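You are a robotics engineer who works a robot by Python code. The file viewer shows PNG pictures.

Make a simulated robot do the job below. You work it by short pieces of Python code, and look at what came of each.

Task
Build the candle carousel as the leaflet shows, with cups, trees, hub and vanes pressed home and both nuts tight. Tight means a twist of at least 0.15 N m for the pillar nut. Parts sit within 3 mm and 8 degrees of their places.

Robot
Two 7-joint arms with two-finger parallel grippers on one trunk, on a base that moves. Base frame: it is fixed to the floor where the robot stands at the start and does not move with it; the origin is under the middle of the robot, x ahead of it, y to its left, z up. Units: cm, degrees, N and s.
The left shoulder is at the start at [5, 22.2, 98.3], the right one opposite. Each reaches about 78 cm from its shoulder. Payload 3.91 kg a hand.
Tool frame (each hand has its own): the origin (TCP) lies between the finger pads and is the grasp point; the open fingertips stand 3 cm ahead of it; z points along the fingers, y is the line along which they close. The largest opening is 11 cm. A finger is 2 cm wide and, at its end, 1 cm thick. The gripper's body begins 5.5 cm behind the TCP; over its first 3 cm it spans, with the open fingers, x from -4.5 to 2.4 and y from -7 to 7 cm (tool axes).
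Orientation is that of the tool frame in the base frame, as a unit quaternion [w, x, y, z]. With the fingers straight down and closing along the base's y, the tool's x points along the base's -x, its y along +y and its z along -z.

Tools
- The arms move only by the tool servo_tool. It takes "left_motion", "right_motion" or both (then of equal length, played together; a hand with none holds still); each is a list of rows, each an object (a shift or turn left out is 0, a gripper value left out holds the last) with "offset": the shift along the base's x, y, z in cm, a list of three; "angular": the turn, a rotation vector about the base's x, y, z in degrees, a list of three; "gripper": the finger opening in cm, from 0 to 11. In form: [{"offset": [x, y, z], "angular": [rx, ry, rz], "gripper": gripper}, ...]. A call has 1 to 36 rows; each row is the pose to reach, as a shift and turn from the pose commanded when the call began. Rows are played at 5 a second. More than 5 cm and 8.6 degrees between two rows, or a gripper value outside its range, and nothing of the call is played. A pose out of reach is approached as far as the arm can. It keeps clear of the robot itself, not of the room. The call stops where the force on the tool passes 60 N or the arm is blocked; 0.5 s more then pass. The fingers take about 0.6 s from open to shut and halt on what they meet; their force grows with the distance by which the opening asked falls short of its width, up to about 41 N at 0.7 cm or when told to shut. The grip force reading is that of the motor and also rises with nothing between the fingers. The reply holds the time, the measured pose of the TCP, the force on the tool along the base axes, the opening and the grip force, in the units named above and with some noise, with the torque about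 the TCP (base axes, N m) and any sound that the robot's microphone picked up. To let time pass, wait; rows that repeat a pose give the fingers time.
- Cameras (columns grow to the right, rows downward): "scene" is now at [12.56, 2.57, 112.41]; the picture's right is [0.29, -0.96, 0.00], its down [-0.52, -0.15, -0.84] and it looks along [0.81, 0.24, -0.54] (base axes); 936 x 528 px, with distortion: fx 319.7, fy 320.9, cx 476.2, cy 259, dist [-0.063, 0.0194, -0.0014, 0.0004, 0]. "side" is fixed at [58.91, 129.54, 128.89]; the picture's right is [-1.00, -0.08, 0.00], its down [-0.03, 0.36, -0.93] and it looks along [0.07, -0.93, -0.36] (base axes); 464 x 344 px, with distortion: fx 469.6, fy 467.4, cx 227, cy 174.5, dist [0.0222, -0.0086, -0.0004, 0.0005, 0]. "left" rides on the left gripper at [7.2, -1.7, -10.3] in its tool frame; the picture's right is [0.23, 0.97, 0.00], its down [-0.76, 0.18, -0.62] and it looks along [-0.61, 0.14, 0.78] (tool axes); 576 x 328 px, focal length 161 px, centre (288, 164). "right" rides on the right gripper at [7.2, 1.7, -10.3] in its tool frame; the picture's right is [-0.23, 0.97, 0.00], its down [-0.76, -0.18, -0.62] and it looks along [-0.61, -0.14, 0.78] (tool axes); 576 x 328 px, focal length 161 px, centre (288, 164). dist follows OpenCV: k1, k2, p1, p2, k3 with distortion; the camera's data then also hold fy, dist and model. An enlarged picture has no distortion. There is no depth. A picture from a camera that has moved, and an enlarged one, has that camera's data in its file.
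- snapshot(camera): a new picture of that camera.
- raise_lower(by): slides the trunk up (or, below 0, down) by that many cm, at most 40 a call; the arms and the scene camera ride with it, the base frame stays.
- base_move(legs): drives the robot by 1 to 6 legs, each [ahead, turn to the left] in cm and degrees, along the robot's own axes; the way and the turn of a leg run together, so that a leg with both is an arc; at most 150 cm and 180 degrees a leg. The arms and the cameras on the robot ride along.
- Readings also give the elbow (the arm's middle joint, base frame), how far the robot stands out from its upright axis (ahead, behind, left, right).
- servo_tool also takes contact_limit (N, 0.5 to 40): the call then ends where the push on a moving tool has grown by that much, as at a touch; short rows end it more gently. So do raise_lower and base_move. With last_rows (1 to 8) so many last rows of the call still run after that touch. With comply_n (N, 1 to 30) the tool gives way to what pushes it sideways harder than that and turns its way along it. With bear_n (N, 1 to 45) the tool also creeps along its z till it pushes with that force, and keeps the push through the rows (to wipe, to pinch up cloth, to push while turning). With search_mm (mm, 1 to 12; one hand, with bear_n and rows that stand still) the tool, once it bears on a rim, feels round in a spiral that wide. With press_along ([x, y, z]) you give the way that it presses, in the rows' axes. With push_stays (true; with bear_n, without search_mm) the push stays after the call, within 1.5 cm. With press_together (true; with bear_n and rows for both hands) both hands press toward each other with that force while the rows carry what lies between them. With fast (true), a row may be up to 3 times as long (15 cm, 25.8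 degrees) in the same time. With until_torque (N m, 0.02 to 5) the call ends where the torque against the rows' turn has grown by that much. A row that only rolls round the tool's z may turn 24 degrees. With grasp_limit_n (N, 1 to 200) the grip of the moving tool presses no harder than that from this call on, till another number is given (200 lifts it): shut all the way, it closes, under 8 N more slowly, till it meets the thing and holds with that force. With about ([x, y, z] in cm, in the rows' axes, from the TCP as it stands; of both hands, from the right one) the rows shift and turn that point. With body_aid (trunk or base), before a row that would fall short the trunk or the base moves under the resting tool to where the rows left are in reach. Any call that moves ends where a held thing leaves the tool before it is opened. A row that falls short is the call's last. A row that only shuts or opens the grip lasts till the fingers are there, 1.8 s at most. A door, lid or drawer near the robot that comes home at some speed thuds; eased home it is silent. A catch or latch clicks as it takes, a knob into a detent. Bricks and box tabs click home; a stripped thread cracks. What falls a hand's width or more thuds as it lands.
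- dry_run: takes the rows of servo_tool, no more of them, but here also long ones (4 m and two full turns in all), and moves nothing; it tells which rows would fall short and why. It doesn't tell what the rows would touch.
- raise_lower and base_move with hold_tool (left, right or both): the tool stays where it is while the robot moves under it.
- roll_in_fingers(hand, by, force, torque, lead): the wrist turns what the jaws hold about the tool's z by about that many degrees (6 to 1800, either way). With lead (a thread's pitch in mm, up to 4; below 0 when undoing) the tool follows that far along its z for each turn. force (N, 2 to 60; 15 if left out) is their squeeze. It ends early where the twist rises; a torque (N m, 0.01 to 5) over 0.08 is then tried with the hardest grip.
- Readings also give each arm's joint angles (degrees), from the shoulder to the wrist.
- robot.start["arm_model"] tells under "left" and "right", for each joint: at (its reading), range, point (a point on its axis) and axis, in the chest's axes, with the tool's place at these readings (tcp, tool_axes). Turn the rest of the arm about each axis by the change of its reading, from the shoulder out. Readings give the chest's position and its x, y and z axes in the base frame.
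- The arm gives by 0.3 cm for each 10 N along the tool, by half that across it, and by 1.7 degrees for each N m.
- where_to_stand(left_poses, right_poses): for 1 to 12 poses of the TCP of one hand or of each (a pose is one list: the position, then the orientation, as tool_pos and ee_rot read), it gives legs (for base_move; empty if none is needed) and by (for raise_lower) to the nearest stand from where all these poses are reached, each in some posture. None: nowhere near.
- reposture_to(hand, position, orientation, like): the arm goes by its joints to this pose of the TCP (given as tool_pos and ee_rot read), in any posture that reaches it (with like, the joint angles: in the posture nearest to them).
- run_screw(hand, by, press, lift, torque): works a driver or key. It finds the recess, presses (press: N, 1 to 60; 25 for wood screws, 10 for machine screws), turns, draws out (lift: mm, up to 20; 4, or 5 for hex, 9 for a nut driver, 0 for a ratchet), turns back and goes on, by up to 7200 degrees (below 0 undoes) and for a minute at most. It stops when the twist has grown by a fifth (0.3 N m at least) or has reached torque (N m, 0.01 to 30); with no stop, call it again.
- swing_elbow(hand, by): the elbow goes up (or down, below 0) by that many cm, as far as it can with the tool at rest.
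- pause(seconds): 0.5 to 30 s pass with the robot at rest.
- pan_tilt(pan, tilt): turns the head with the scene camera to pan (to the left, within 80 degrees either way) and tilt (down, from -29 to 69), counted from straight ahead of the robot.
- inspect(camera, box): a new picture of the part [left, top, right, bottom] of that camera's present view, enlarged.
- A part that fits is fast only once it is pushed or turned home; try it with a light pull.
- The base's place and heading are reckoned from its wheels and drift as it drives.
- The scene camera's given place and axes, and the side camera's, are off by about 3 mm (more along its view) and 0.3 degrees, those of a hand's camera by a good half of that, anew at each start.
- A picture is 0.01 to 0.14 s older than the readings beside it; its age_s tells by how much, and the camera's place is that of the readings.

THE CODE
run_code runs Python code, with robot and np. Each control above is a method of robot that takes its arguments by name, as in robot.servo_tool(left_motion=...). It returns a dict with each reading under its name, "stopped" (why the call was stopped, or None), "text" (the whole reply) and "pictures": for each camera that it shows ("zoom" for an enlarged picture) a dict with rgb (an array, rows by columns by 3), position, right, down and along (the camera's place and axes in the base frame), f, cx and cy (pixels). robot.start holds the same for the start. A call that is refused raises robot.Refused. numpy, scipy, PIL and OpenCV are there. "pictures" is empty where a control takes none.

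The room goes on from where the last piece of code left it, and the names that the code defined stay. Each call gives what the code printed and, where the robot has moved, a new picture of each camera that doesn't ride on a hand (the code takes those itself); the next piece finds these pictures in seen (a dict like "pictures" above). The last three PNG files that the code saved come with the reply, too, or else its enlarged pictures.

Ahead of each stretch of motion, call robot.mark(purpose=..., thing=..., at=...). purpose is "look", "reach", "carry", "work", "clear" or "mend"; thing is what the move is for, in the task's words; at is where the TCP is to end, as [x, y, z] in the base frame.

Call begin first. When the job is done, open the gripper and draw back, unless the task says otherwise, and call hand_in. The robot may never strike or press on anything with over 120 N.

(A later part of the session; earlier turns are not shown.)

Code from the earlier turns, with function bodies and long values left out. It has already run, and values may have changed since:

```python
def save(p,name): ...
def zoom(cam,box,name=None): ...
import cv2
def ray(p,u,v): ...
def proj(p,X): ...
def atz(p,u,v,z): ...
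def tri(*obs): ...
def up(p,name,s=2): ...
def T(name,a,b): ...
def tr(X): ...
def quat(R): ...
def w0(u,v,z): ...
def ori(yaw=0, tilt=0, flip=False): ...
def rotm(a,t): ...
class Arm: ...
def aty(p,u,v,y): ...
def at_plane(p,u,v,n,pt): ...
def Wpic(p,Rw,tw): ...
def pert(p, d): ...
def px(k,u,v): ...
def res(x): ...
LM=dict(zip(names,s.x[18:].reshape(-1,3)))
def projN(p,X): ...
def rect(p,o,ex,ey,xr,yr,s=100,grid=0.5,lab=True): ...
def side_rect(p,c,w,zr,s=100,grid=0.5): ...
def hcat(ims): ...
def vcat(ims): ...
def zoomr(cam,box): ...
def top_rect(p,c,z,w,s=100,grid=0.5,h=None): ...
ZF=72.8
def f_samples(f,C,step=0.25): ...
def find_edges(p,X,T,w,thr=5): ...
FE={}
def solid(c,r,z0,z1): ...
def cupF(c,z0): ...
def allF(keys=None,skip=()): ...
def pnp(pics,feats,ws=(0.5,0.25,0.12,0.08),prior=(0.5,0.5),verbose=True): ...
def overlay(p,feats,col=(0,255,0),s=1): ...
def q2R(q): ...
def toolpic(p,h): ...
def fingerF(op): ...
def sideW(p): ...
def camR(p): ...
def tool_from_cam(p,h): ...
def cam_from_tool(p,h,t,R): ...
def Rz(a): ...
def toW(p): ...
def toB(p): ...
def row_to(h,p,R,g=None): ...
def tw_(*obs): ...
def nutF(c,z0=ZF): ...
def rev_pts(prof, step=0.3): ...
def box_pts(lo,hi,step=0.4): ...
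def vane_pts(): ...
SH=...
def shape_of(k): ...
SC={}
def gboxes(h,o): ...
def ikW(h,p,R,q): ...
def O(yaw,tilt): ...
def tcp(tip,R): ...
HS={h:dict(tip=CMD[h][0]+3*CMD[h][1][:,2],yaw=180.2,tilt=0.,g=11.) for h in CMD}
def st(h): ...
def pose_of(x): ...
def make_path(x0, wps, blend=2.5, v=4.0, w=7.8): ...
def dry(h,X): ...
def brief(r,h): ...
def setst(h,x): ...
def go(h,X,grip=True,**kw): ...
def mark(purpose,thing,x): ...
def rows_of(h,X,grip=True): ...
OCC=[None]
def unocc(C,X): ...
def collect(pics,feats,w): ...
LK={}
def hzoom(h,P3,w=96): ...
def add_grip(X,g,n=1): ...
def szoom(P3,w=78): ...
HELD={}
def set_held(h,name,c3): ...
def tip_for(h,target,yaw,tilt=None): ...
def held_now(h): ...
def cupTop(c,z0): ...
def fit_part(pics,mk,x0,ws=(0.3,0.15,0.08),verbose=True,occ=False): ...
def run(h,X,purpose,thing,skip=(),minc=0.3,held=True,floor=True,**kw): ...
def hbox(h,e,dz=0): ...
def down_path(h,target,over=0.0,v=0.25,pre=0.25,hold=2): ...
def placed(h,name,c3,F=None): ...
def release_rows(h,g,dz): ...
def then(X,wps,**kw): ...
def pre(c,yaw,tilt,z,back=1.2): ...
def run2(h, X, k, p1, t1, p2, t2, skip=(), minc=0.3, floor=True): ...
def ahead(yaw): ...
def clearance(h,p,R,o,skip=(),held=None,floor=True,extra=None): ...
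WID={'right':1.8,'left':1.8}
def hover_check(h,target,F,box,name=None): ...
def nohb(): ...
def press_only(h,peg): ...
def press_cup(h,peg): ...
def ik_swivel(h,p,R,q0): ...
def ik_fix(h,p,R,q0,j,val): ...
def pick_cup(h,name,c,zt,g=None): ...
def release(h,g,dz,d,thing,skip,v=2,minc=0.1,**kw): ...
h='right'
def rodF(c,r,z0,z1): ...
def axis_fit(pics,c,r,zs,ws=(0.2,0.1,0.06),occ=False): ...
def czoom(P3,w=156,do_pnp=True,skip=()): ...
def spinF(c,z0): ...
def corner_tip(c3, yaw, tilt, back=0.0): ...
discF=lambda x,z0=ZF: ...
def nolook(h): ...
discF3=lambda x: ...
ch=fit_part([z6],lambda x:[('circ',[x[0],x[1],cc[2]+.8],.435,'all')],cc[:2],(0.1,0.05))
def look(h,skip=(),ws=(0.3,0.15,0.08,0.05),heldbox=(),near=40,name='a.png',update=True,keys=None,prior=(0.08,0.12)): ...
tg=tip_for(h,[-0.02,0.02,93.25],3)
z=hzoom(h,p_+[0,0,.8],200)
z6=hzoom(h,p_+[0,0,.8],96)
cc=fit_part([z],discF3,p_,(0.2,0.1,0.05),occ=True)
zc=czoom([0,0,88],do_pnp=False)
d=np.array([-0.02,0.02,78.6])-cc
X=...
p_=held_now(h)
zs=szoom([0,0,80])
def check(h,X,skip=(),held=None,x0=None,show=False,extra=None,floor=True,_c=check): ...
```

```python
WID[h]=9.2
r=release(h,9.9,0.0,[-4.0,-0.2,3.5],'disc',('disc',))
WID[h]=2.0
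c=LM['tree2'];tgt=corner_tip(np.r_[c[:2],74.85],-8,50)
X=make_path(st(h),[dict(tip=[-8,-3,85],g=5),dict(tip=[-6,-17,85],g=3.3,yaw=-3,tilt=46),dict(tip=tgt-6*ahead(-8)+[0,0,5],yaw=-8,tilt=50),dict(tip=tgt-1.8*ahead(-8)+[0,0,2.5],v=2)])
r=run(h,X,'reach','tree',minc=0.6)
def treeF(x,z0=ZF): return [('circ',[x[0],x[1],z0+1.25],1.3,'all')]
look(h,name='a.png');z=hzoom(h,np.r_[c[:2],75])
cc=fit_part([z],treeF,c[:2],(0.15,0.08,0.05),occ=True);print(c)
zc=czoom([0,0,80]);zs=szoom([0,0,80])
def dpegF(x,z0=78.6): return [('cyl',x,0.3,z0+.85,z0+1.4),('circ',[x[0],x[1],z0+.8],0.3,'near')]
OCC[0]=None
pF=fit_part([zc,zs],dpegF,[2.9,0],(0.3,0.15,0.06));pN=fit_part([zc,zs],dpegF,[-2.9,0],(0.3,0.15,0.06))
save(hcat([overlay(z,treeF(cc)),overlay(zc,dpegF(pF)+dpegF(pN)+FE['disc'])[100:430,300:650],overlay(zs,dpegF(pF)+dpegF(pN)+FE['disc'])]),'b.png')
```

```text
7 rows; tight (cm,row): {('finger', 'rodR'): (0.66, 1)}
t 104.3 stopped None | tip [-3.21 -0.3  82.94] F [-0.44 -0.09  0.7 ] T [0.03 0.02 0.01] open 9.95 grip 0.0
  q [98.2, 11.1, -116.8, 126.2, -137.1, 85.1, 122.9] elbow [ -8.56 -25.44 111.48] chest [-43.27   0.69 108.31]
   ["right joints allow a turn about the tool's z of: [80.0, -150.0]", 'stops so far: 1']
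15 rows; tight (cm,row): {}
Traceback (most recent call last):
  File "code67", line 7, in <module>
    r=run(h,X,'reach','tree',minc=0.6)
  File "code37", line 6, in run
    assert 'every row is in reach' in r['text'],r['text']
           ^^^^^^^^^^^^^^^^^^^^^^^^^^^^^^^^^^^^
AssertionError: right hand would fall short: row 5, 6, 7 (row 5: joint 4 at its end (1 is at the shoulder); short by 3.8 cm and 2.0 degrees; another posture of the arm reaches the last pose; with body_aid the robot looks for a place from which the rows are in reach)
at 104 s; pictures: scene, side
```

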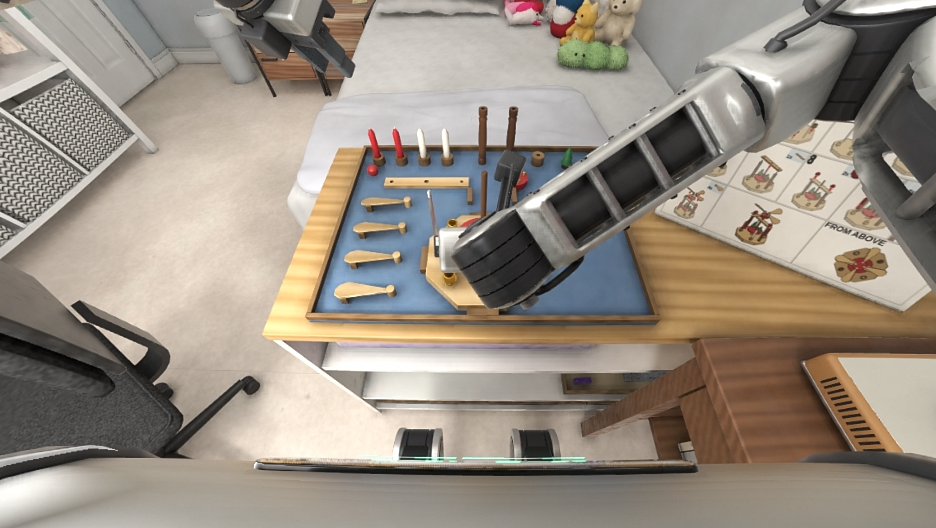

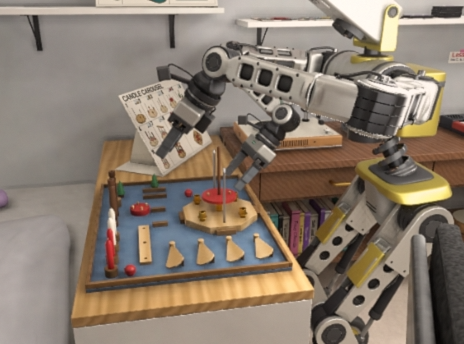

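```python
X=make_path(st(h),[dict(tip=[-3,-1.5,93],g=5),dict(tip=[3,-12,94],g=3.3,yaw=-3,tilt=46),dict(tip=tgt-5*ahead(-8)+[0,0,7],yaw=-8,tilt=50),dict(tip=tgt-1.8*ahead(-8)+[0,0,2.5],v=2)])
r=run(h,X,'reach','tree',minc=0.6)
def treeF(x,z0=ZF): return [('circ',[x[0],x[1],z0+1.25],1.3,'all')]
look(h,name='a.png');z=hzoom(h,np.r_[c[:2],75])
cc=fit_part([z],treeF,c[:2],(0.15,0.08,0.05),occ=True);print(c)
zc=czoom([0,0,80]);zs=szoom([0,0,80])
def dpegF(x,z0=78.6): return [('cyl',x,0.3,z0+.85,z0+1.4),('circ',[x[0],x[1],z0+.8],0.3,'near')]
OCC[0]=None
pF=fit_part([zc,zs],dpegF,[2.9,0],(0.3,0.15,0.06));pN=fit_part([zc,zs],dpegF,[-2.9,0],(0.3,0.15,0.06))
save(hcat([overlay(z,treeF(cc)),overlay(zc,dpegF(pF)+dpegF(pN)+FE['disc'])[100:430,300:650],overlay(zs,dpegF(pF)+dpegF(pN)+FE['disc'])]),'b.png')
```

```text
16 rows; tight (cm,row): {('finger', 'spin'): (0.85, 5)}
t 107.8 stopped None | tip [ 14.92 -23.02  77.9 ] F [0.27 0.24 0.2 ] T [ 0.01 -0.   -0.01] open 3.36 grip 0.1
  q [90.8, 43.5, -124.2, 102.2, -158.9, 54.3, 105.8] elbow [-15.38 -40.91 108.23] chest [-43.28   0.71 108.85]
   ["right joints allow a turn about the tool's z of: [100.0, -290.0]", 'stops so far: 1']
pnp [-0.35 -0.17 -0.15  0.01 -0.34  0.07] n 213 med 0.014
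tip seen [14.741, -22.978, 77.973] minus believed [-0.263, -0.159, -0.121] tiles 5
NOT UPDATED: large
fit [16.061, -23.013] n 35 med 0.003
[ 16.17 -22.98  78.01]
pnp [-0.14 -0.18  0.02  0.09 -0.01  0.17] n 349 med 0.016
fit [2.907, 0.071] n 36 med 0.013
fit [-2.901, 0.068] n 44 med 0.011
at 108 s; pictures: scene, side, a.png, b.png
```

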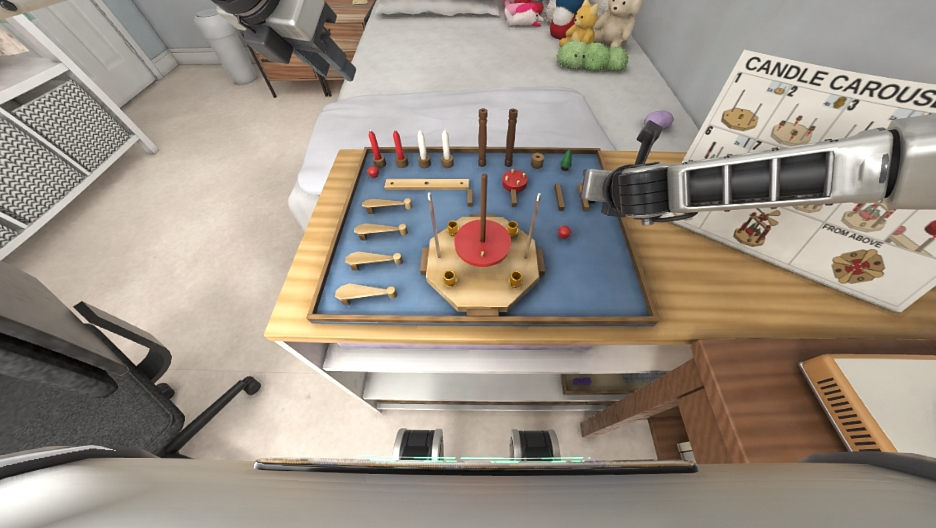

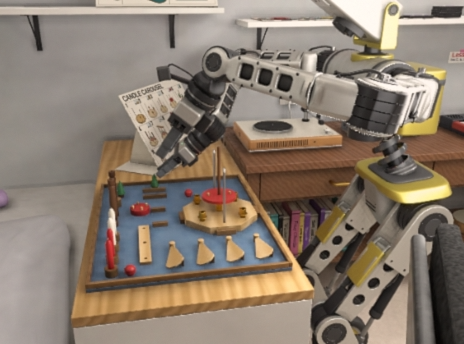

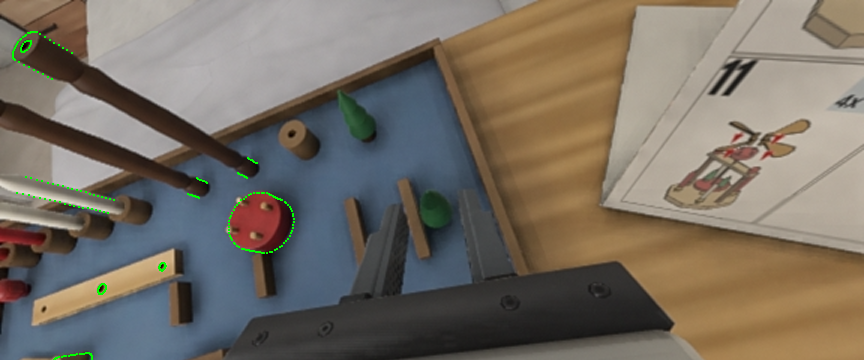

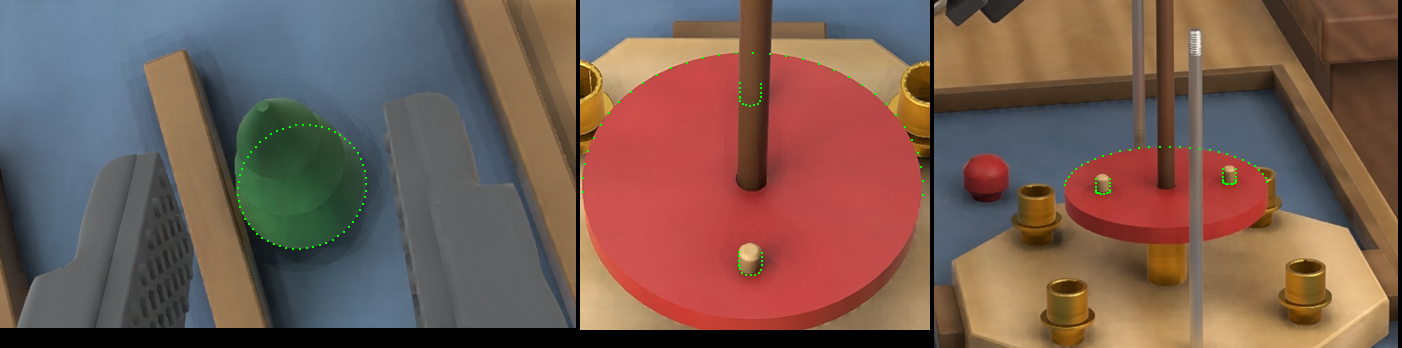

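```python
HS[h]['tip']=LK['tip']+np.r_[c[:2]-cc,0]
FE['tree1']=[('circ',np.r_[LM['tree1'][:2],74.05],1.3,'near')];FE['tree2']=[('circ',np.r_[LM['tree2'][:2],74.05],1.3,'near')]
FE['stand']=solid([27.5,-12.47],1.4,ZF,75.0)
FE['nutR']=nutF(LM['nutR']);FE['nutL']=nutF(LM['nutL'])
def treeN(x,z0=ZF): return [('circ',[x[0],x[1],z0+1.25],1.3,'near'),('circ',[x[0],x[1],z0+2.62],1.05,'near'),('circ',[x[0],x[1],z0+5.2],0.09,'all')]
def pick_tree(h,name,yaw):
    c=LM[name];tgt=corner_tip(np.r_[c[:2],74.85],yaw,50)
    X=add_grip(make_path(st(h),[dict(tip=tgt+[0,0,0.8]-0.3*ahead(yaw),v=1.3),dict(tip=tgt,v=0.6)],blend=1.5),0)
    r=run(h,X,'reach','tree',skip=(name,),minc=0.3);HS[h]['g']=0.
    look(h,skip=(name,),name=None);z=hzoom(h,np.r_[c[:2],75.5])
    cc=fit_part([z],lambda x:treeF(x),c[:2],(0.15,0.08,0.05),occ=True)
    zs=szoom(np.r_[c[:2],76])
    save(hcat([overlay(z,treeN(cc),s=1.5),overlay(zs,treeN(c),s=2)[150:550,250:700]]),'b.png');return cc,z
cc,z=pick_tree(h,'tree2',-8)
```

```text
6 rows; tight (cm,row): {('finger', 'blocks'): (0.85, 5)}
t 109.6 stopped None | tip [ 16.78 -23.01  75.72] F [ 0.46 -0.23 -0.2 ] T [0.04 0.01 0.02] open 1.97 grip 41.2
  q [86.8, 40.2, -123.1, 94.5, -159.8, 51.1, 106.3] elbow [-14.36 -39.54 106.38] chest [-43.29   0.7  108.85]
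   ["right joints allow a turn about the tool's z of: [90.0, -300.0]", 'stops so far: 1']
pnp [ 0.02  0.16  0.21 -0.18  0.01 -0.4 ] n 220 med 0.012
tip seen [16.814, -22.989, 75.802] minus believed [0.027, 0.081, 0.209] tiles 5
fit [16.199, -23.002] n 5 med 0.002
at 110 s; pictures: scene, side, b.png
```

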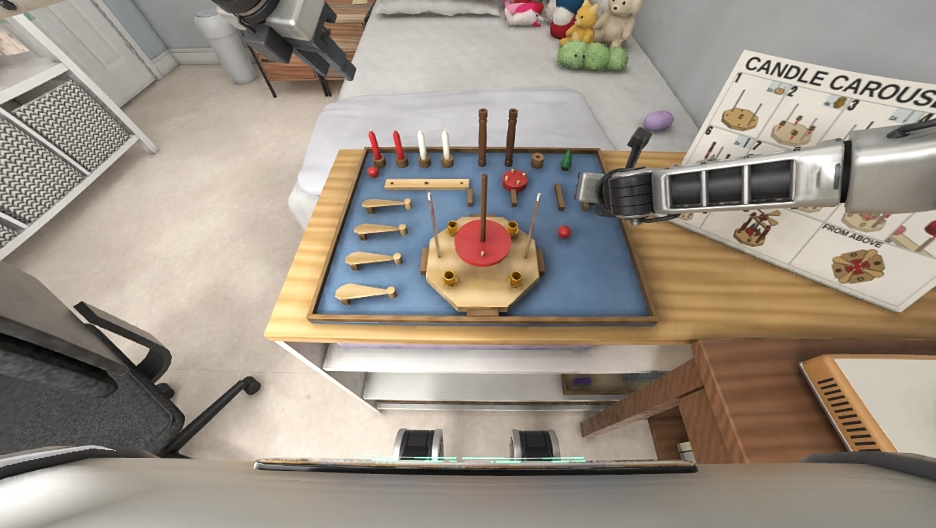

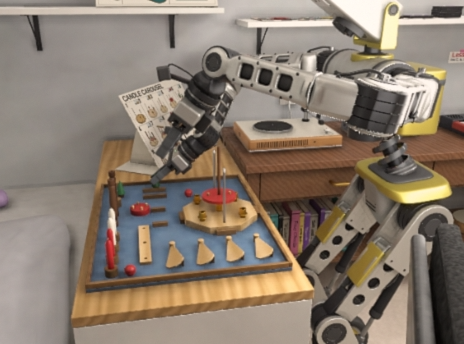

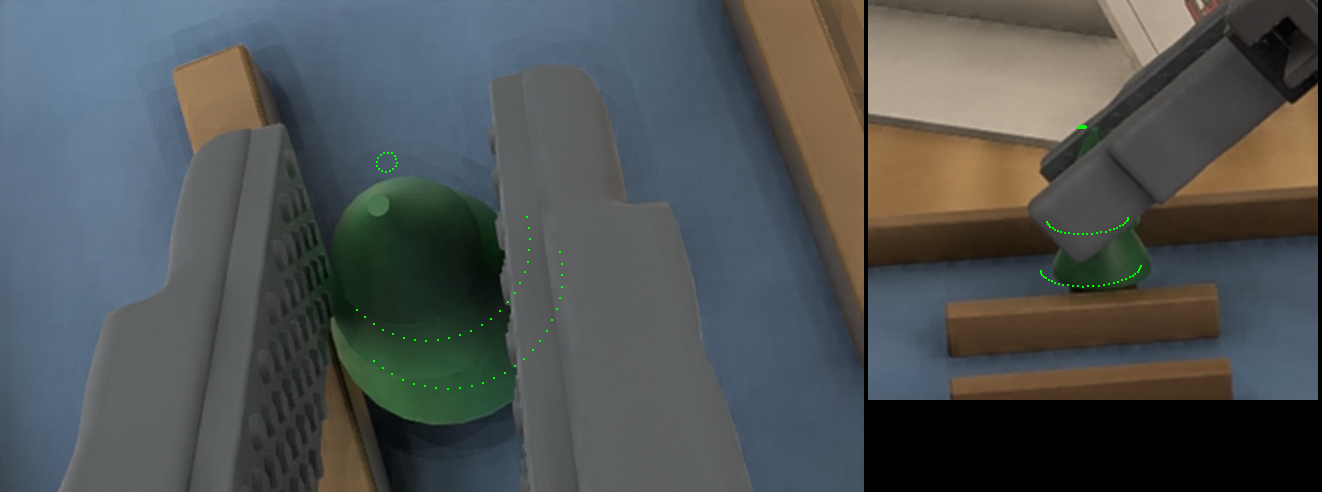

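```python
def tree_fit(z,c0,z0):
    a=fit_part([z],lambda x:[('circ',[x[0],x[1],z0+1.25],1.3,'near')],c0,(0.2,0.1,0.05),occ=True)
    b=fit_part([z],lambda x:[('circ',[x[0],x[1],z0+5.2],0.09,'all')],c0,(0.08,0.04),occ=True)
    return a,b
o=OCC[0];OCC[0]=(o[0],o[1],o[2],o[3]+0.3,[])
a,b=tree_fit(z,cc-0.39*ahead(-8)[:2]+[0,0.03],ZF)
zs=szoom(np.r_[c[:2],76]);OCC[0]=None
a2=fit_part([zs],lambda x:[('circ',[x[0],x[1],ZF+1.22],1.3,'near')],a,(0.15,0.08))
save(hcat([overlay(z,treeN(a)[:2]+treeN(b)[2:],s=1.5)[100:450,250:600],overlay(zs,treeN(a),s=4)[500:950,700:1200]]),'b.png')
print(LK['R'].T@(np.r_[a,ZF+2.6]-LK['t']))
```

```text
fit [15.806, -22.832] n 15 med 0.004
fit [15.846, -22.82] n 10 med 0.005
fit [15.856, -22.775] n 27 med 0.023
[-0.96 -0.01  2.48]
at 110 s; pictures: b.png
```

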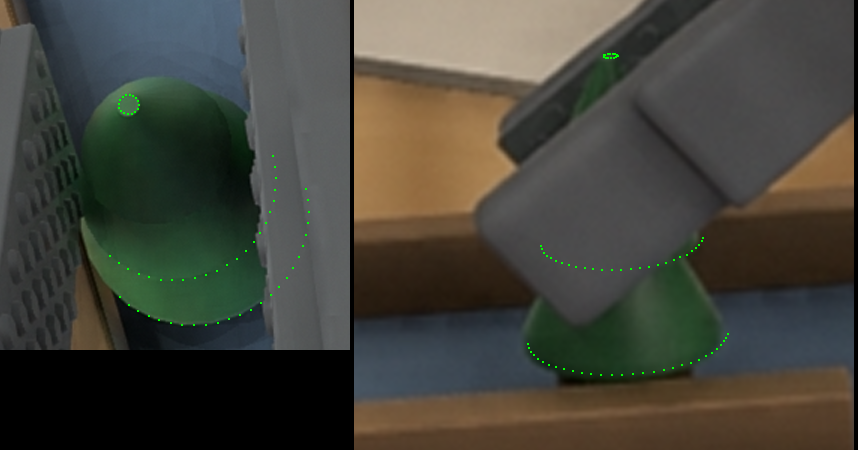

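```python
ctree=(a+b)/2
tgt=corner_tip(np.r_[ctree,74.8],-8,50,back=0.08)
x0=st(h);x1=x0.copy();x1[5]=2.7
X=np.vstack([x1,make_path(x1,[dict(tip=tgt,n=2)],blend=1.0)])
X=add_grip(add_grip(add_grip(X,2.35),2.0),0)
mark('mend','tree',X[-1]);r=go(h,X);HS[h]['g']=0.
look(h,skip=('tree2',),name=None);z=hzoom(h,np.r_[ctree,75.5])
o=OCC[0];OCC[0]=(o[0],o[1],o[2],o[3]+0.3,[])
a,b=tree_fit(z,ctree,ZF)
zs=szoom(np.r_[c[:2],76])
save(hcat([overlay(z,treeN(a)[:2]+treeN(b)[2:],s=1.5)[50:450,250:600],overlay(zs,treeN(a),s=4)[500:950,700:1200]]),'b.png')
print(LK['R'].T@(np.r_[a,ZF+2.6]-LK['t']))
```

```text
t 112.3 stopped stopped in row 7 (right hand): the held thing left the tool; the commanded pose is now the measured one | tip [ 16.2  -22.92  75.31] F [-0.82  0.02  0.  ] T [ 0.01 -0.01  0.01] open 0.03 grip 31.6
  q [86.0, 40.4, -122.9, 95.2, -160.8, 51.8, 106.9] elbow [-14.38 -39.44 106.24] chest [-43.29   0.72 108.85]
   ["right joints allow a turn about the tool's z of: [90.0, -300.0]", 'stops so far: 1', 'stopped in row 7 (right hand): the held thing left the tool; the commanded pose is now the measured one']
pnp [ 0.23  0.15  0.18 -0.24  0.31 -0.34] n 222 med 0.01
tip seen [16.366, -22.864, 75.463] minus believed [0.163, 0.054, 0.151] tiles 5
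numpy/_core/fromnumeric.py:3860: RuntimeWarning: Mean of empty slice.
  return _methods._mean(a, axis=axis, dtype=dtype,
numpy/_core/_methods.py:144: RuntimeWarning: invalid value encountered in scalar divide
  ret = ret.dtype.type(ret / rcount)
fit [15.826, -22.826] n 0 med nan
fit [15.86, -22.768] n 5 med 0.004
[-0.4   0.04  2.63]
at 112 s; pictures: scene, side, b.png
```

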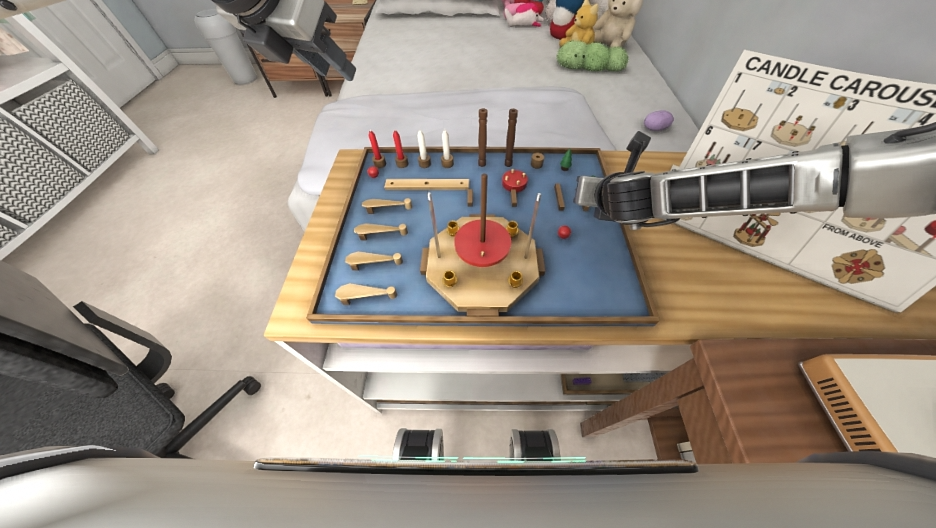

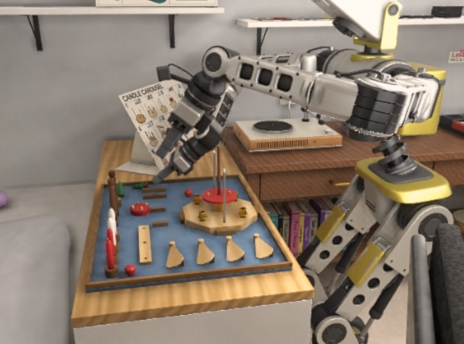

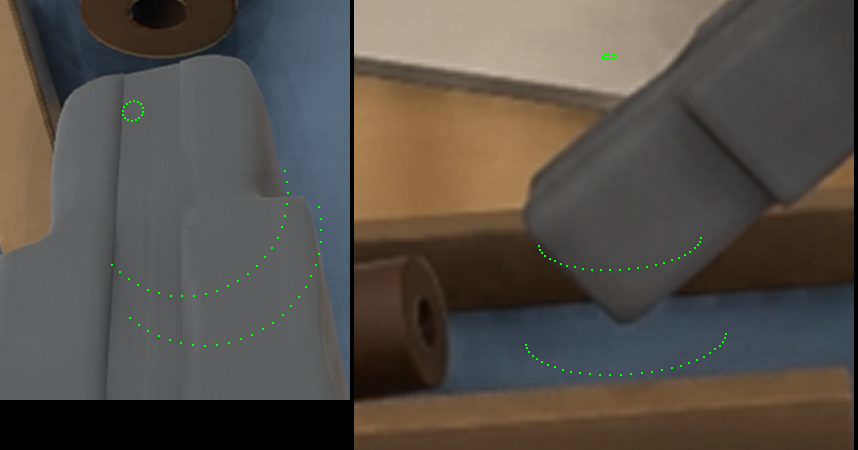

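```python
z=hzoom(h,[20,-23,74],200);zs=szoom([21,-23,74]);zc=czoom([20,-22,74],do_pnp=False)
save(hcat([cv2.resize(LK['full']['rgb'],None,fx=1.5,fy=1.5),cv2.resize(z['rgb'],None,fx=1.5,fy=1.5)]),'a.png');up(zs,'b.png')
```

```text
at 112 s; pictures: a.png, b.png
```

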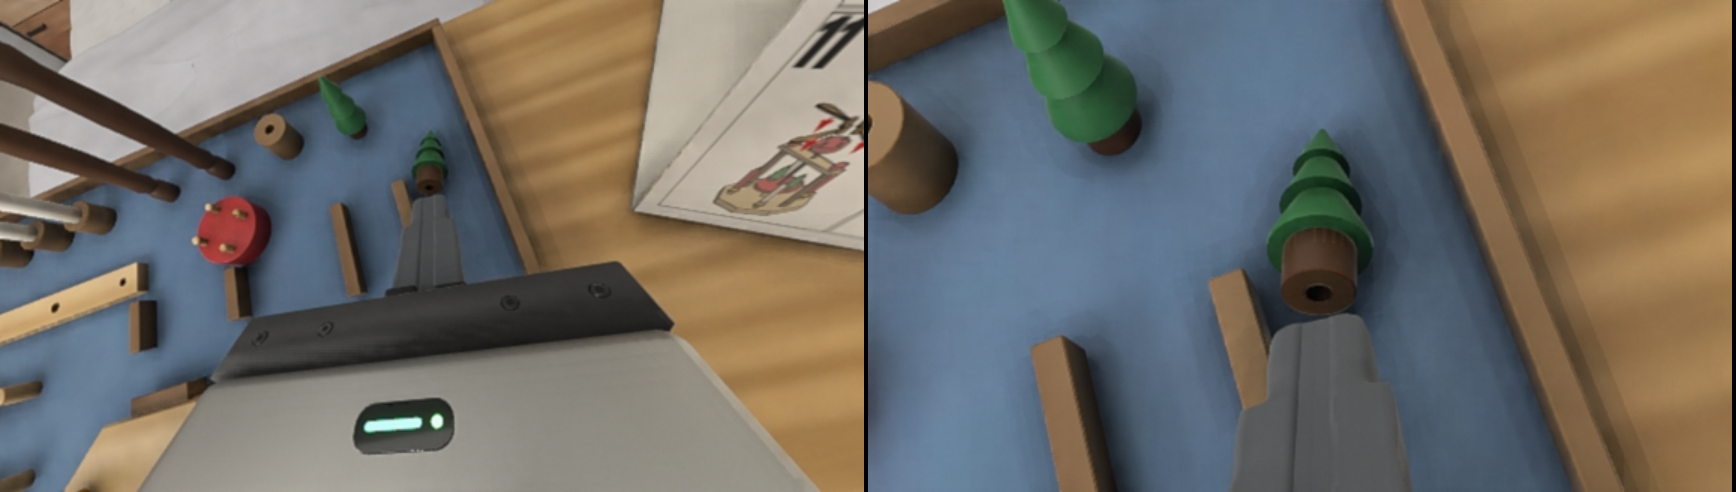

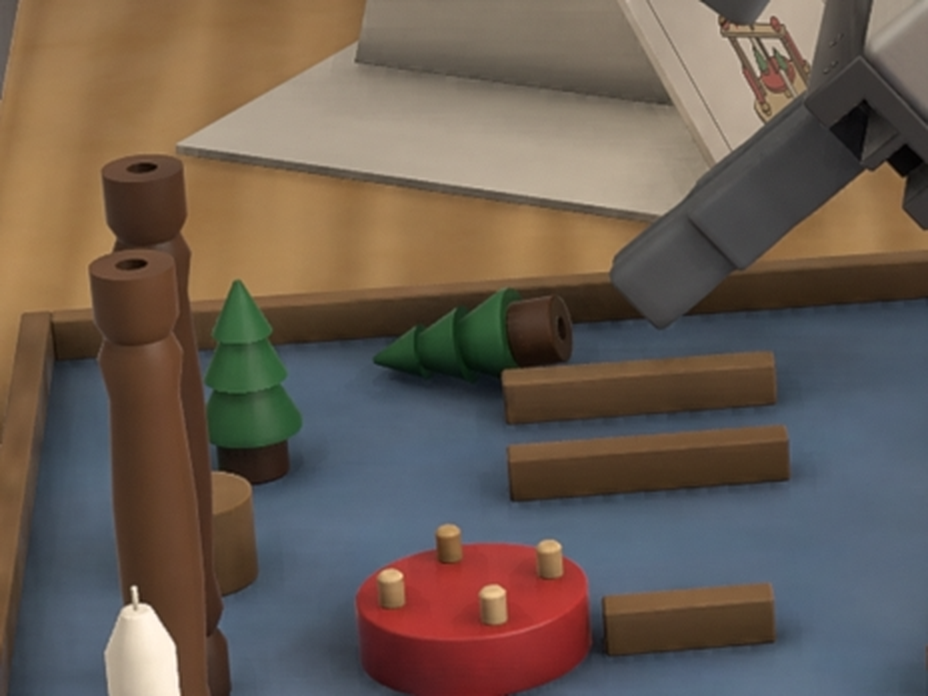

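```python
tp,_=tri((z,1322/1.5-579,129/1.5),(zs,373/2,360/2));bt,_=tri((z,1319/1.5-579,292/1.5),(zs,563/2,328/2))
tp,e1=tri((z,(1322-868)/1.5,129/1.5),(zs,373/2,360/2));bt,e2=tri((z,(1319-868)/1.5,292/1.5),(zs,563/2,328/2))
ax=(tp-bt);print(tp,bt,e1,e2,np.linalg.norm(ax));ax/=np.linalg.norm(ax);print('heading',np.degrees(np.arctan2(ax[1],ax[0])),'pitch',np.degrees(np.arcsin(ax[2])))
def frame_of(ax):
    x=np.cross([0,0,1],ax);x/=np.linalg.norm(x);return np.array([x,np.cross(ax,x),ax]).T
SC['tree2']=SH['tree']@frame_of(ax).T+bt;FE.pop('tree2');LY=(bt,ax)
HS[h]['g']=0.;WID[h]=0.
c=LM['tree1'];tgt=corner_tip(np.r_[c[:2],73.05],0,50)
X=make_path(st(h),[dict(d=[0,0.5,3.0],v=2,g=1.5),dict(tip=tgt+[-4.5,0,4.5],yaw=0,g=3.8,v=2.5),dict(tip=tgt+[-1.8,0,2.6],v=2)],blend=2)
r=run(h,X,'reach','tree',minc=0.4)
WID[h]=2.5
look(h,name='a.png',skip=('tree1',));z=hzoom(h,np.r_[c[:2],75])
cc=fit_part([z],lambda x:treeN(x)[:1],c[:2],(0.15,0.08,0.05),occ=True);print(c)
save(overlay(z,treeN(cc)),'b.png')
```

```text
[ 23.35 -24.48  73.3 ] [ 18.38 -23.1   74.37] [0.05, 0.05] [0.06, 0.06] 5.267845859552085
heading -15.518164983957709 pitch -11.719413842452038
8 rows; tight (cm,row): {('finger', 'blocks'): (1.01, 1), ('finger', 'tree1'): (1.34, 8)}
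t 114.3 stopped None | tip [ 25.09 -18.73  76.25] F [ 0.61  0.35 -0.5 ] T [-0.   -0.01  0.  ] open 3.82 grip 0.0
  q [86.5, 27.4, -122.6, 71.4, -147.8, 34.7, 92.9] elbow [-11.22 -33.54 105.92] chest [-43.21   0.71 108.74]
   ["right joints allow a turn about the tool's z of: [130.0, -290.0]", 'stops so far: 1']
pnp [-0.07  0.11 -0.08 -0.08 -0.19 -0.45] n 255 med 0.008
tip seen [25.146, -18.766, 76.325] minus believed [-0.013, 0.052, -0.068] tiles 5
fit [26.335, -18.77] n 26 med 0.011
[ 26.34 -18.82  78.01]
at 114 s; pictures: scene, side, a.png, b.png
```

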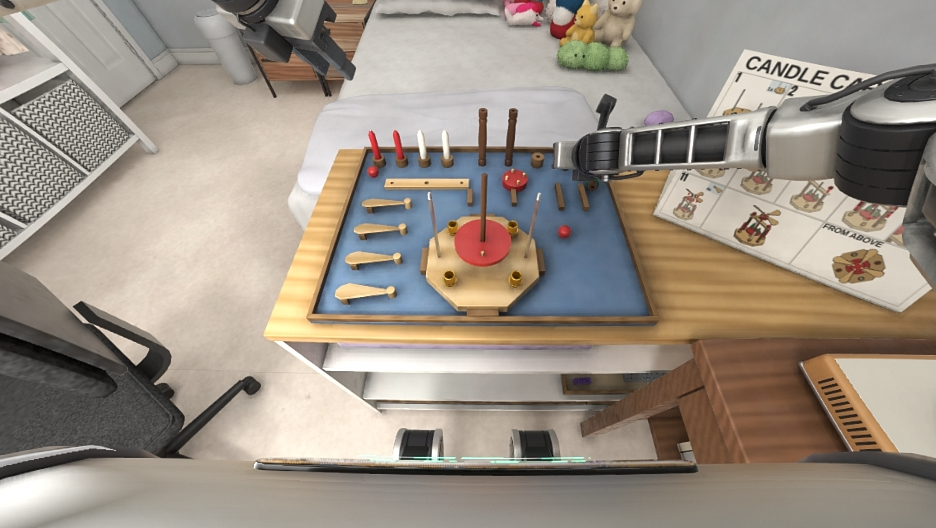

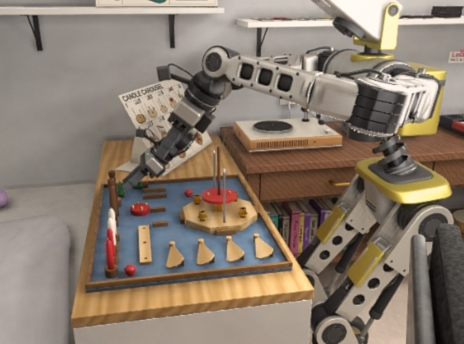

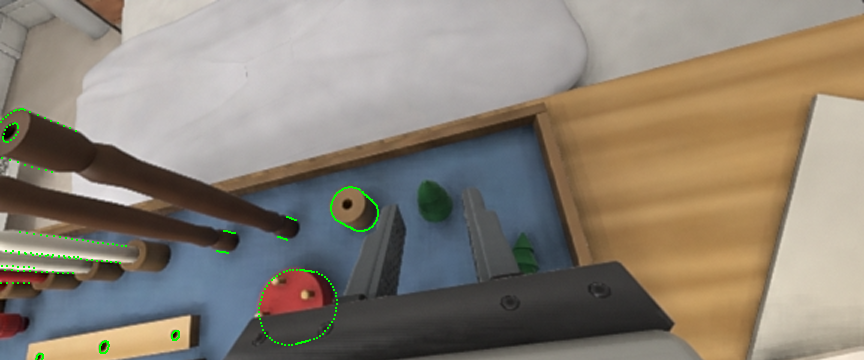

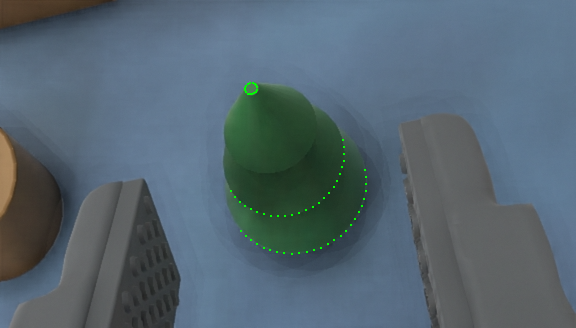

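```python
tgt=corner_tip(np.r_[cc,73.05],0,50,back=-0.05)
X=make_path(st(h),[dict(tip=tgt+[-0.3,0,0.8],v=1.3),dict(tip=tgt,v=0.5)],blend=1.5)
X=add_grip(np.vstack([X,X[-1]]),0)
r=run(h,X,'reach','tree',skip=('tree1',),minc=0.2,grasp_limit_n=15);HS[h]['g']=0.
look(h,skip=('tree1',),name=None);z=hzoom(h,np.r_[cc,75.5])
o=OCC[0];OCC[0]=(o[0],o[1],o[2],o[3]+0.3,[])
a,b=tree_fit(z,cc,ZF)
zs=szoom(np.r_[cc,76])
save(hcat([overlay(z,treeN(a)[:2]+treeN(b)[2:],s=1.5)[50:450,200:650],overlay(zs,treeN(a),s=3)[300:750,450:950]]),'b.png')
print(LK['R'].T@(np.r_[a,ZF+1.25]-LK['t']))
```

```text
8 rows; tight (cm,row): {('finger', 'floor'): (0.25, 6)}
t 117.4 stopped None | tip [ 27.11 -18.9   73.74] F [0.22 0.04 0.4 ] T [-0.    0.02  0.02] open 2.48 grip 12.5
  q [81.9, 22.9, -122.2, 60.4, -146.3, 29.6, 90.7] elbow [-10.27 -30.99 103.57] chest [-43.21   0.71 108.74]
   ["right joints allow a turn about the tool's z of: [130.0, -280.0]", 'stops so far: 1']
pnp [ 0.02 -0.08  0.04 -0.   -0.01 -0.5 ] n 132 med 0.006
tip seen [27.04, -18.899, 73.829] minus believed [0.032, -0.129, 0.036] tiles 3
fit [26.331, -18.868] n 17 med 0.003
fit [26.318, -18.857] n 9 med 0.011
[-0.29 -0.02  2.31]
at 117 s; pictures: scene, side, b.png
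```

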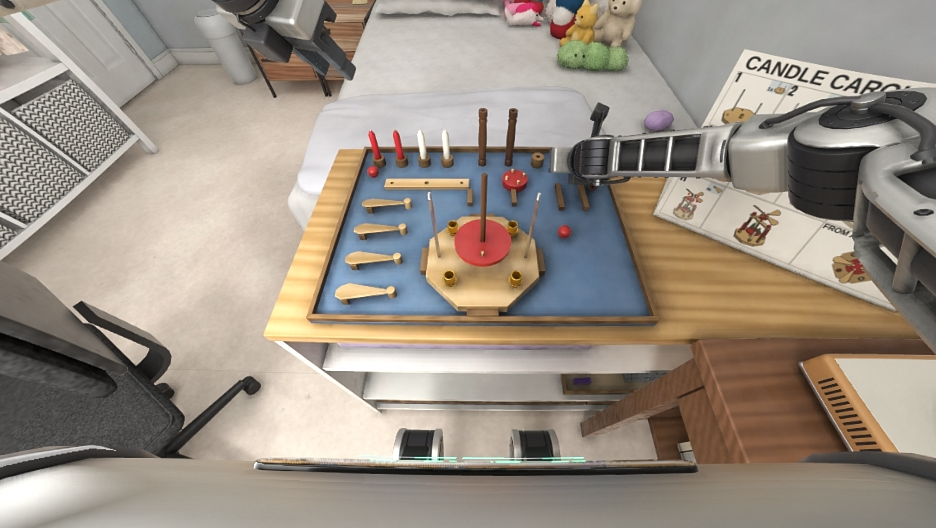

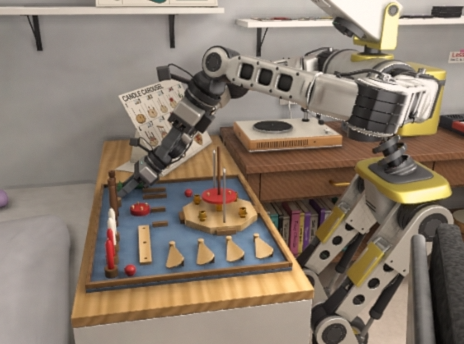

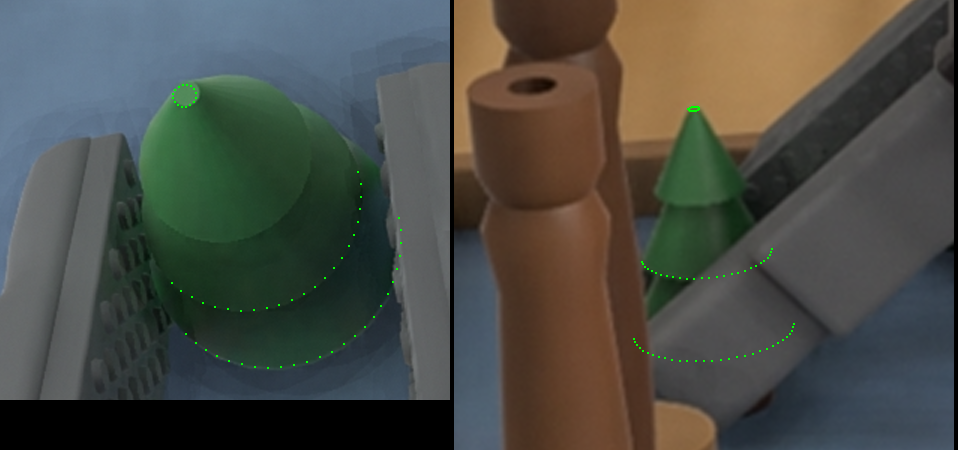

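```python
set_held(h,'tree1',np.r_[(a+b)/2,ZF])
tg=tip_for(h,[2.9,-0.03,91.3],0)
X=make_path(st(h),[dict(d=[0,0,3.0],v=1.8),dict(tip=tip_for(h,[19,-13,91],0)),dict(tip=tg+[1.0,-1.0,1.5]),dict(tip=tg,v=1.2)])
r=run(h,X,'carry','tree',minc=0.2)
look(h,heldbox=hbox(h,[1.9,1.5,2.4],2.2),name='a.png');nohb();p_=held_now(h);print('held',p_)
z=hzoom(h,p_+[0,0,2.5]);z2=hzoom(h,[0,0,80],96)
o=OCC[0];OCC[0]=(o[0],o[1],o[2],o[3]+0.3,[])
a,b=tree_fit(z,p_[:2],p_[2])
save(hcat([overlay(z,treeN(p_,p_[2])),overlay(z2,dpegF([2.9,-0.05])+dpegF([-2.9,0.07])+[('circ',[0,0,92.75],.4,'all')]+FE['disc'])]),'b.png')
```

```text
held at (tool) [-1.25 -0.03  3.11]
16 rows; tight (cm,row): {('finger', 'floor'): (0.47, 1), ('finger', 'spin'): (1.09, 16)}
t 120.9 stopped None | tip [ 3.6  -0.1  92.23] F [ 0.21 -0.37 -0.5 ] T [0.   0.01 0.04] open 2.48 grip 11.8
  q [109.4, 12.6, -112.4, 119.4, -130.4, 83.0, 116.1] elbow [ -9.94 -26.03 118.16] chest [-43.19   0.75 108.83]
   ["right joints allow a turn about the tool's z of: [90.0, -200.0]", 'stops so far: 1']
pnp [-0.08  0.2  -0.15 -0.09 -0.2  -0.56] n 595 med 0.018
tip seen [3.6, 0.065, 92.199] minus believed [-0.016, 0.125, -0.129] tiles 6
held [ 2.89  0.1  91.17]
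fit [2.868, 0.082] n 21 med 0.004
fit [2.869, 0.083] n 15 med 0.008
at 121 s; pictures: scene, side, a.png, b.png
```

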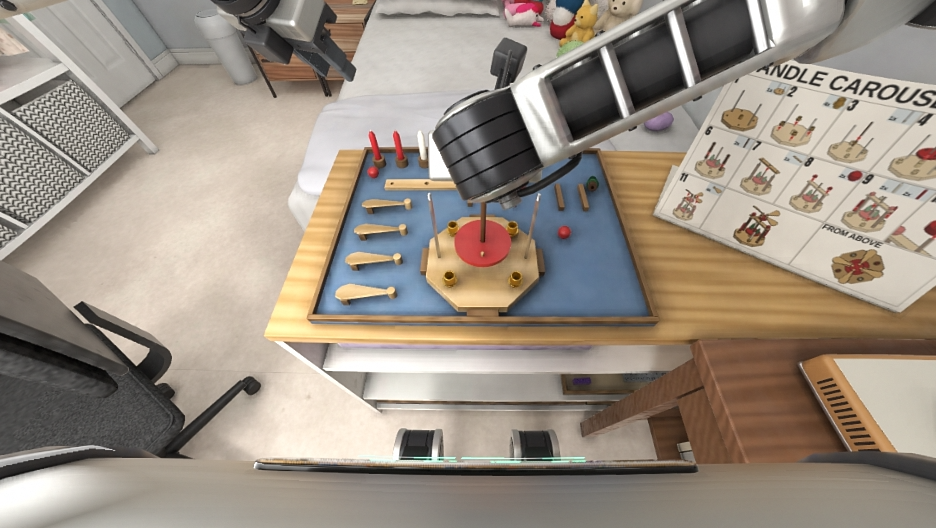

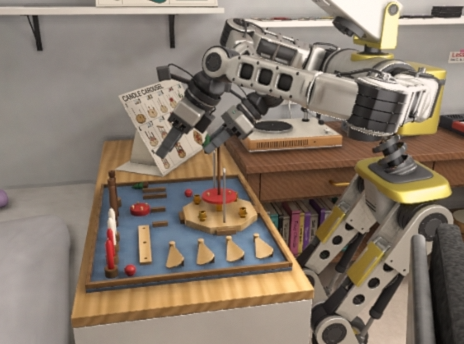

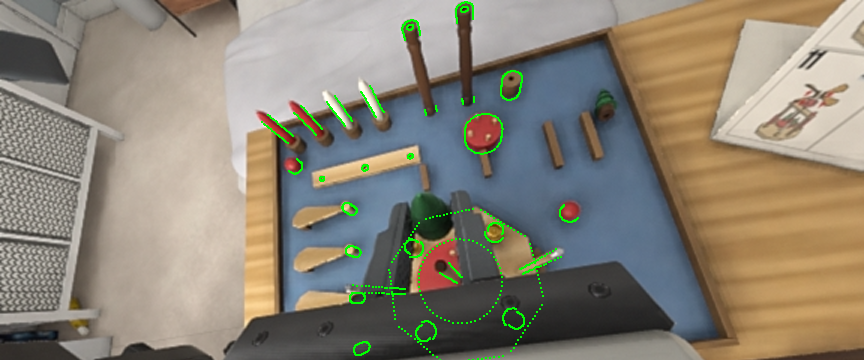

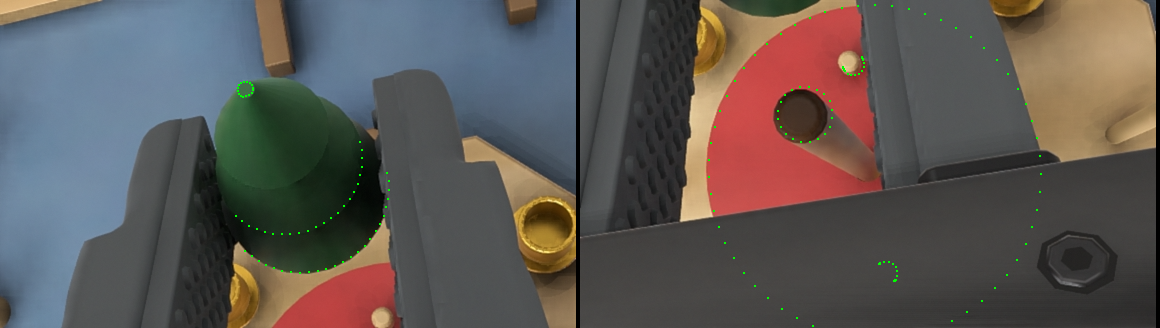

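```python
OCC[0]=None
pF=fit_part([z2],lambda x:[('circ',[x[0],x[1],80.02],0.3,'far'),('circ',[x[0],x[1],79.4],0.3,'near')],[2.9,-0.02],(0.12,0.06))
st_=fit_part([z2],lambda x:[('circ',[x[0],x[1],92.7],0.39,'far')],[0,0],(0.12,0.06))
d=np.r_[pF,80.5]-p_
X=make_path(st(h),[dict(d=[d[0],d[1],-1.0],v=1.0),dict(d=[0,0,d[2]+1.0],v=1.6)],blend=2)
r=run(h,X,'carry','tree',minc=0.2,grip=False)
look(h,heldbox=hbox(h,[1.9,1.5,2.4],2.2),name='a.png');nohb();p_=held_now(h);print('held',p_)
z=hzoom(h,p_+[0,0,2.5]);zs=szoom(p_)
o=OCC[0];OCC[0]=(o[0],o[1],o[2],o[3]+0.3,[])
a,b=tree_fit(z,p_[:2],p_[2])
save(hcat([overlay(z,treeN(p_,p_[2])),overlay(zs,dpegF(pF)+solid(p_,.9,p_[2],p_[2]+1.2),s=2)[150:550,250:750]]),'b.png')
```

```text
fit [2.901, 0.012] n 23 med 0.004
fit [-0.014, 0.073] n 16 med 0.002
10 rows; tight (cm,row): {('finger', 'spin'): (0.85, 3), ('body', 'spin'): (0.83, 7)}
t 123.4 stopped None | tip [ 3.45 -0.08 81.59] F [-0.15 -0.17  0.4 ] T [0.01 0.03 0.01] open 2.48 grip 12.0
  q [96.6, 7.8, -123.3, 113.7, -145.5, 81.0, 124.8] elbow [ -8.26 -23.79 111.36] chest [-43.19   0.68 109.06]
   ["right joints allow a turn about the tool's z of: [70.0, -320.0]", 'stops so far: 1']
pnp [-0.06 -0.05  0.04  0.06 -0.29 -0.43] n 590 med 0.018
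tip seen [3.638, -0.097, 81.597] minus believed [0.024, -0.074, 0.066] tiles 7
held [ 2.93 -0.06 80.56]
fit [2.905, -0.086] n 18 med 0.003
fit [2.901, -0.092] n 14 med 0.008
at 123 s; pictures: scene, side, a.png, b.png
```

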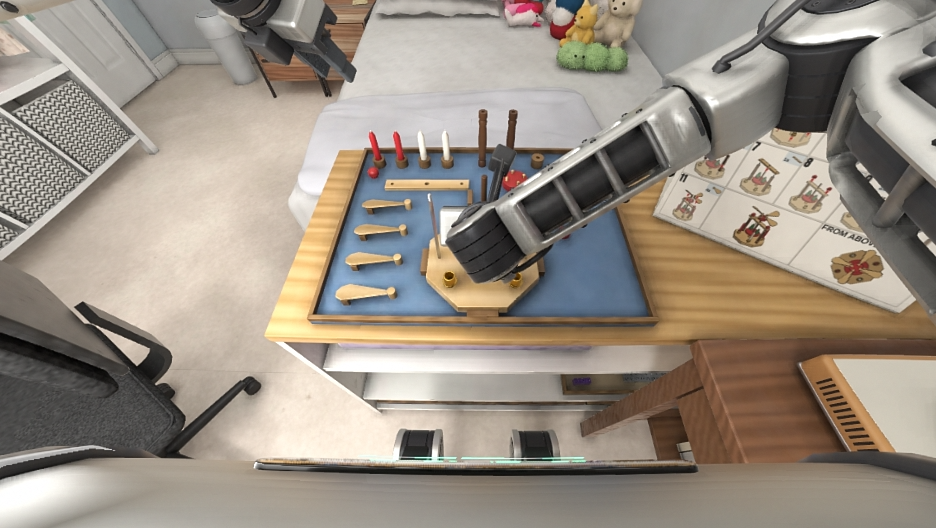

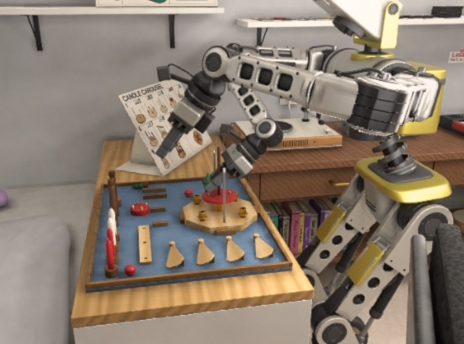

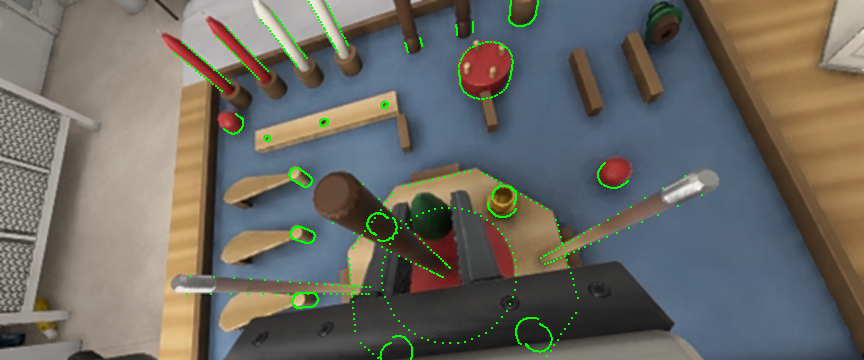

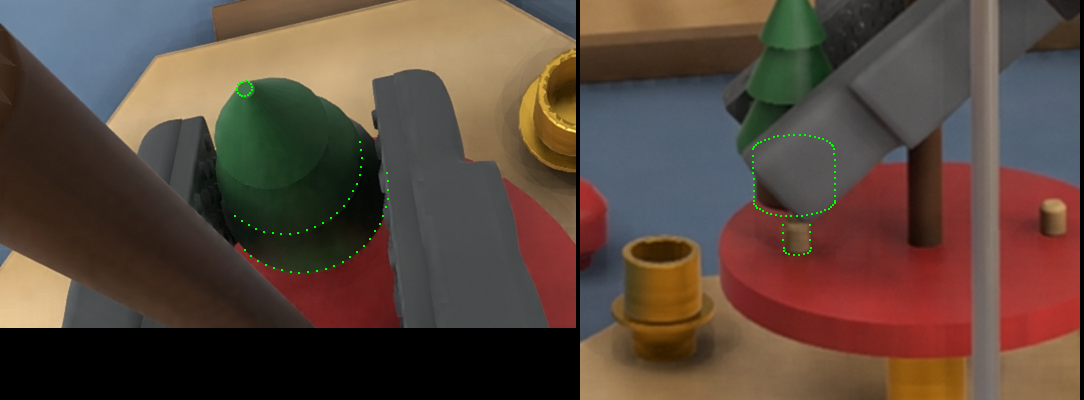

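```python
HELD[h]['pt']=LK['R'].T@(np.r_[(a+b)/2,p_[2]]-LK['t'])
X=down_path(h,[2.9,-0.015,79.4],over=0.3,v=0.2)
mark('work','tree',X[-1]);r=go(h,X,grip=False)
look(h,heldbox=hbox(h,[1.9,1.5,2.4],2.2),name='a.png',update=False,skip=('spin','disc'));nohb();p_=held_now(h);print('held',p_)
z=hzoom(h,p_+[0,0,2.5]);zs=szoom(p_)
save(hcat([overlay(z,treeN(p_,p_[2])),overlay(zs,solid([0,0],4.6,78.6,79.4)+solid([2.9,0],.9,79.4,80.6)+FE['spin'],s=2)[50:550,250:850]]),'b.png')
```

```text
t 125.7 stopped None | tip [ 3.56 -0.03 80.25] F [1.78 0.45 1.6 ] T [ 0.   -0.02 -0.02] open 2.48 grip 12.0
  q [94.5, 7.2, -124.4, 112.0, -147.5, 80.7, 125.5] elbow [ -8.08 -23.43 109.97] chest [-43.2    0.69 109.06]
   ["right joints allow a turn about the tool's z of: [70.0, -320.0]", 'heard: snap', 'stops so far: 1']
pnp [-0.02  0.06  0.02  0.04 -0.38 -0.47] n 495 med 0.017
tip seen [3.722, -0.001, 80.192] minus believed [0.087, 0.021, 0.059] tiles 9
held [ 2.99  0.01 79.16]
at 126 s; pictures: scene, side, a.png, b.png
```

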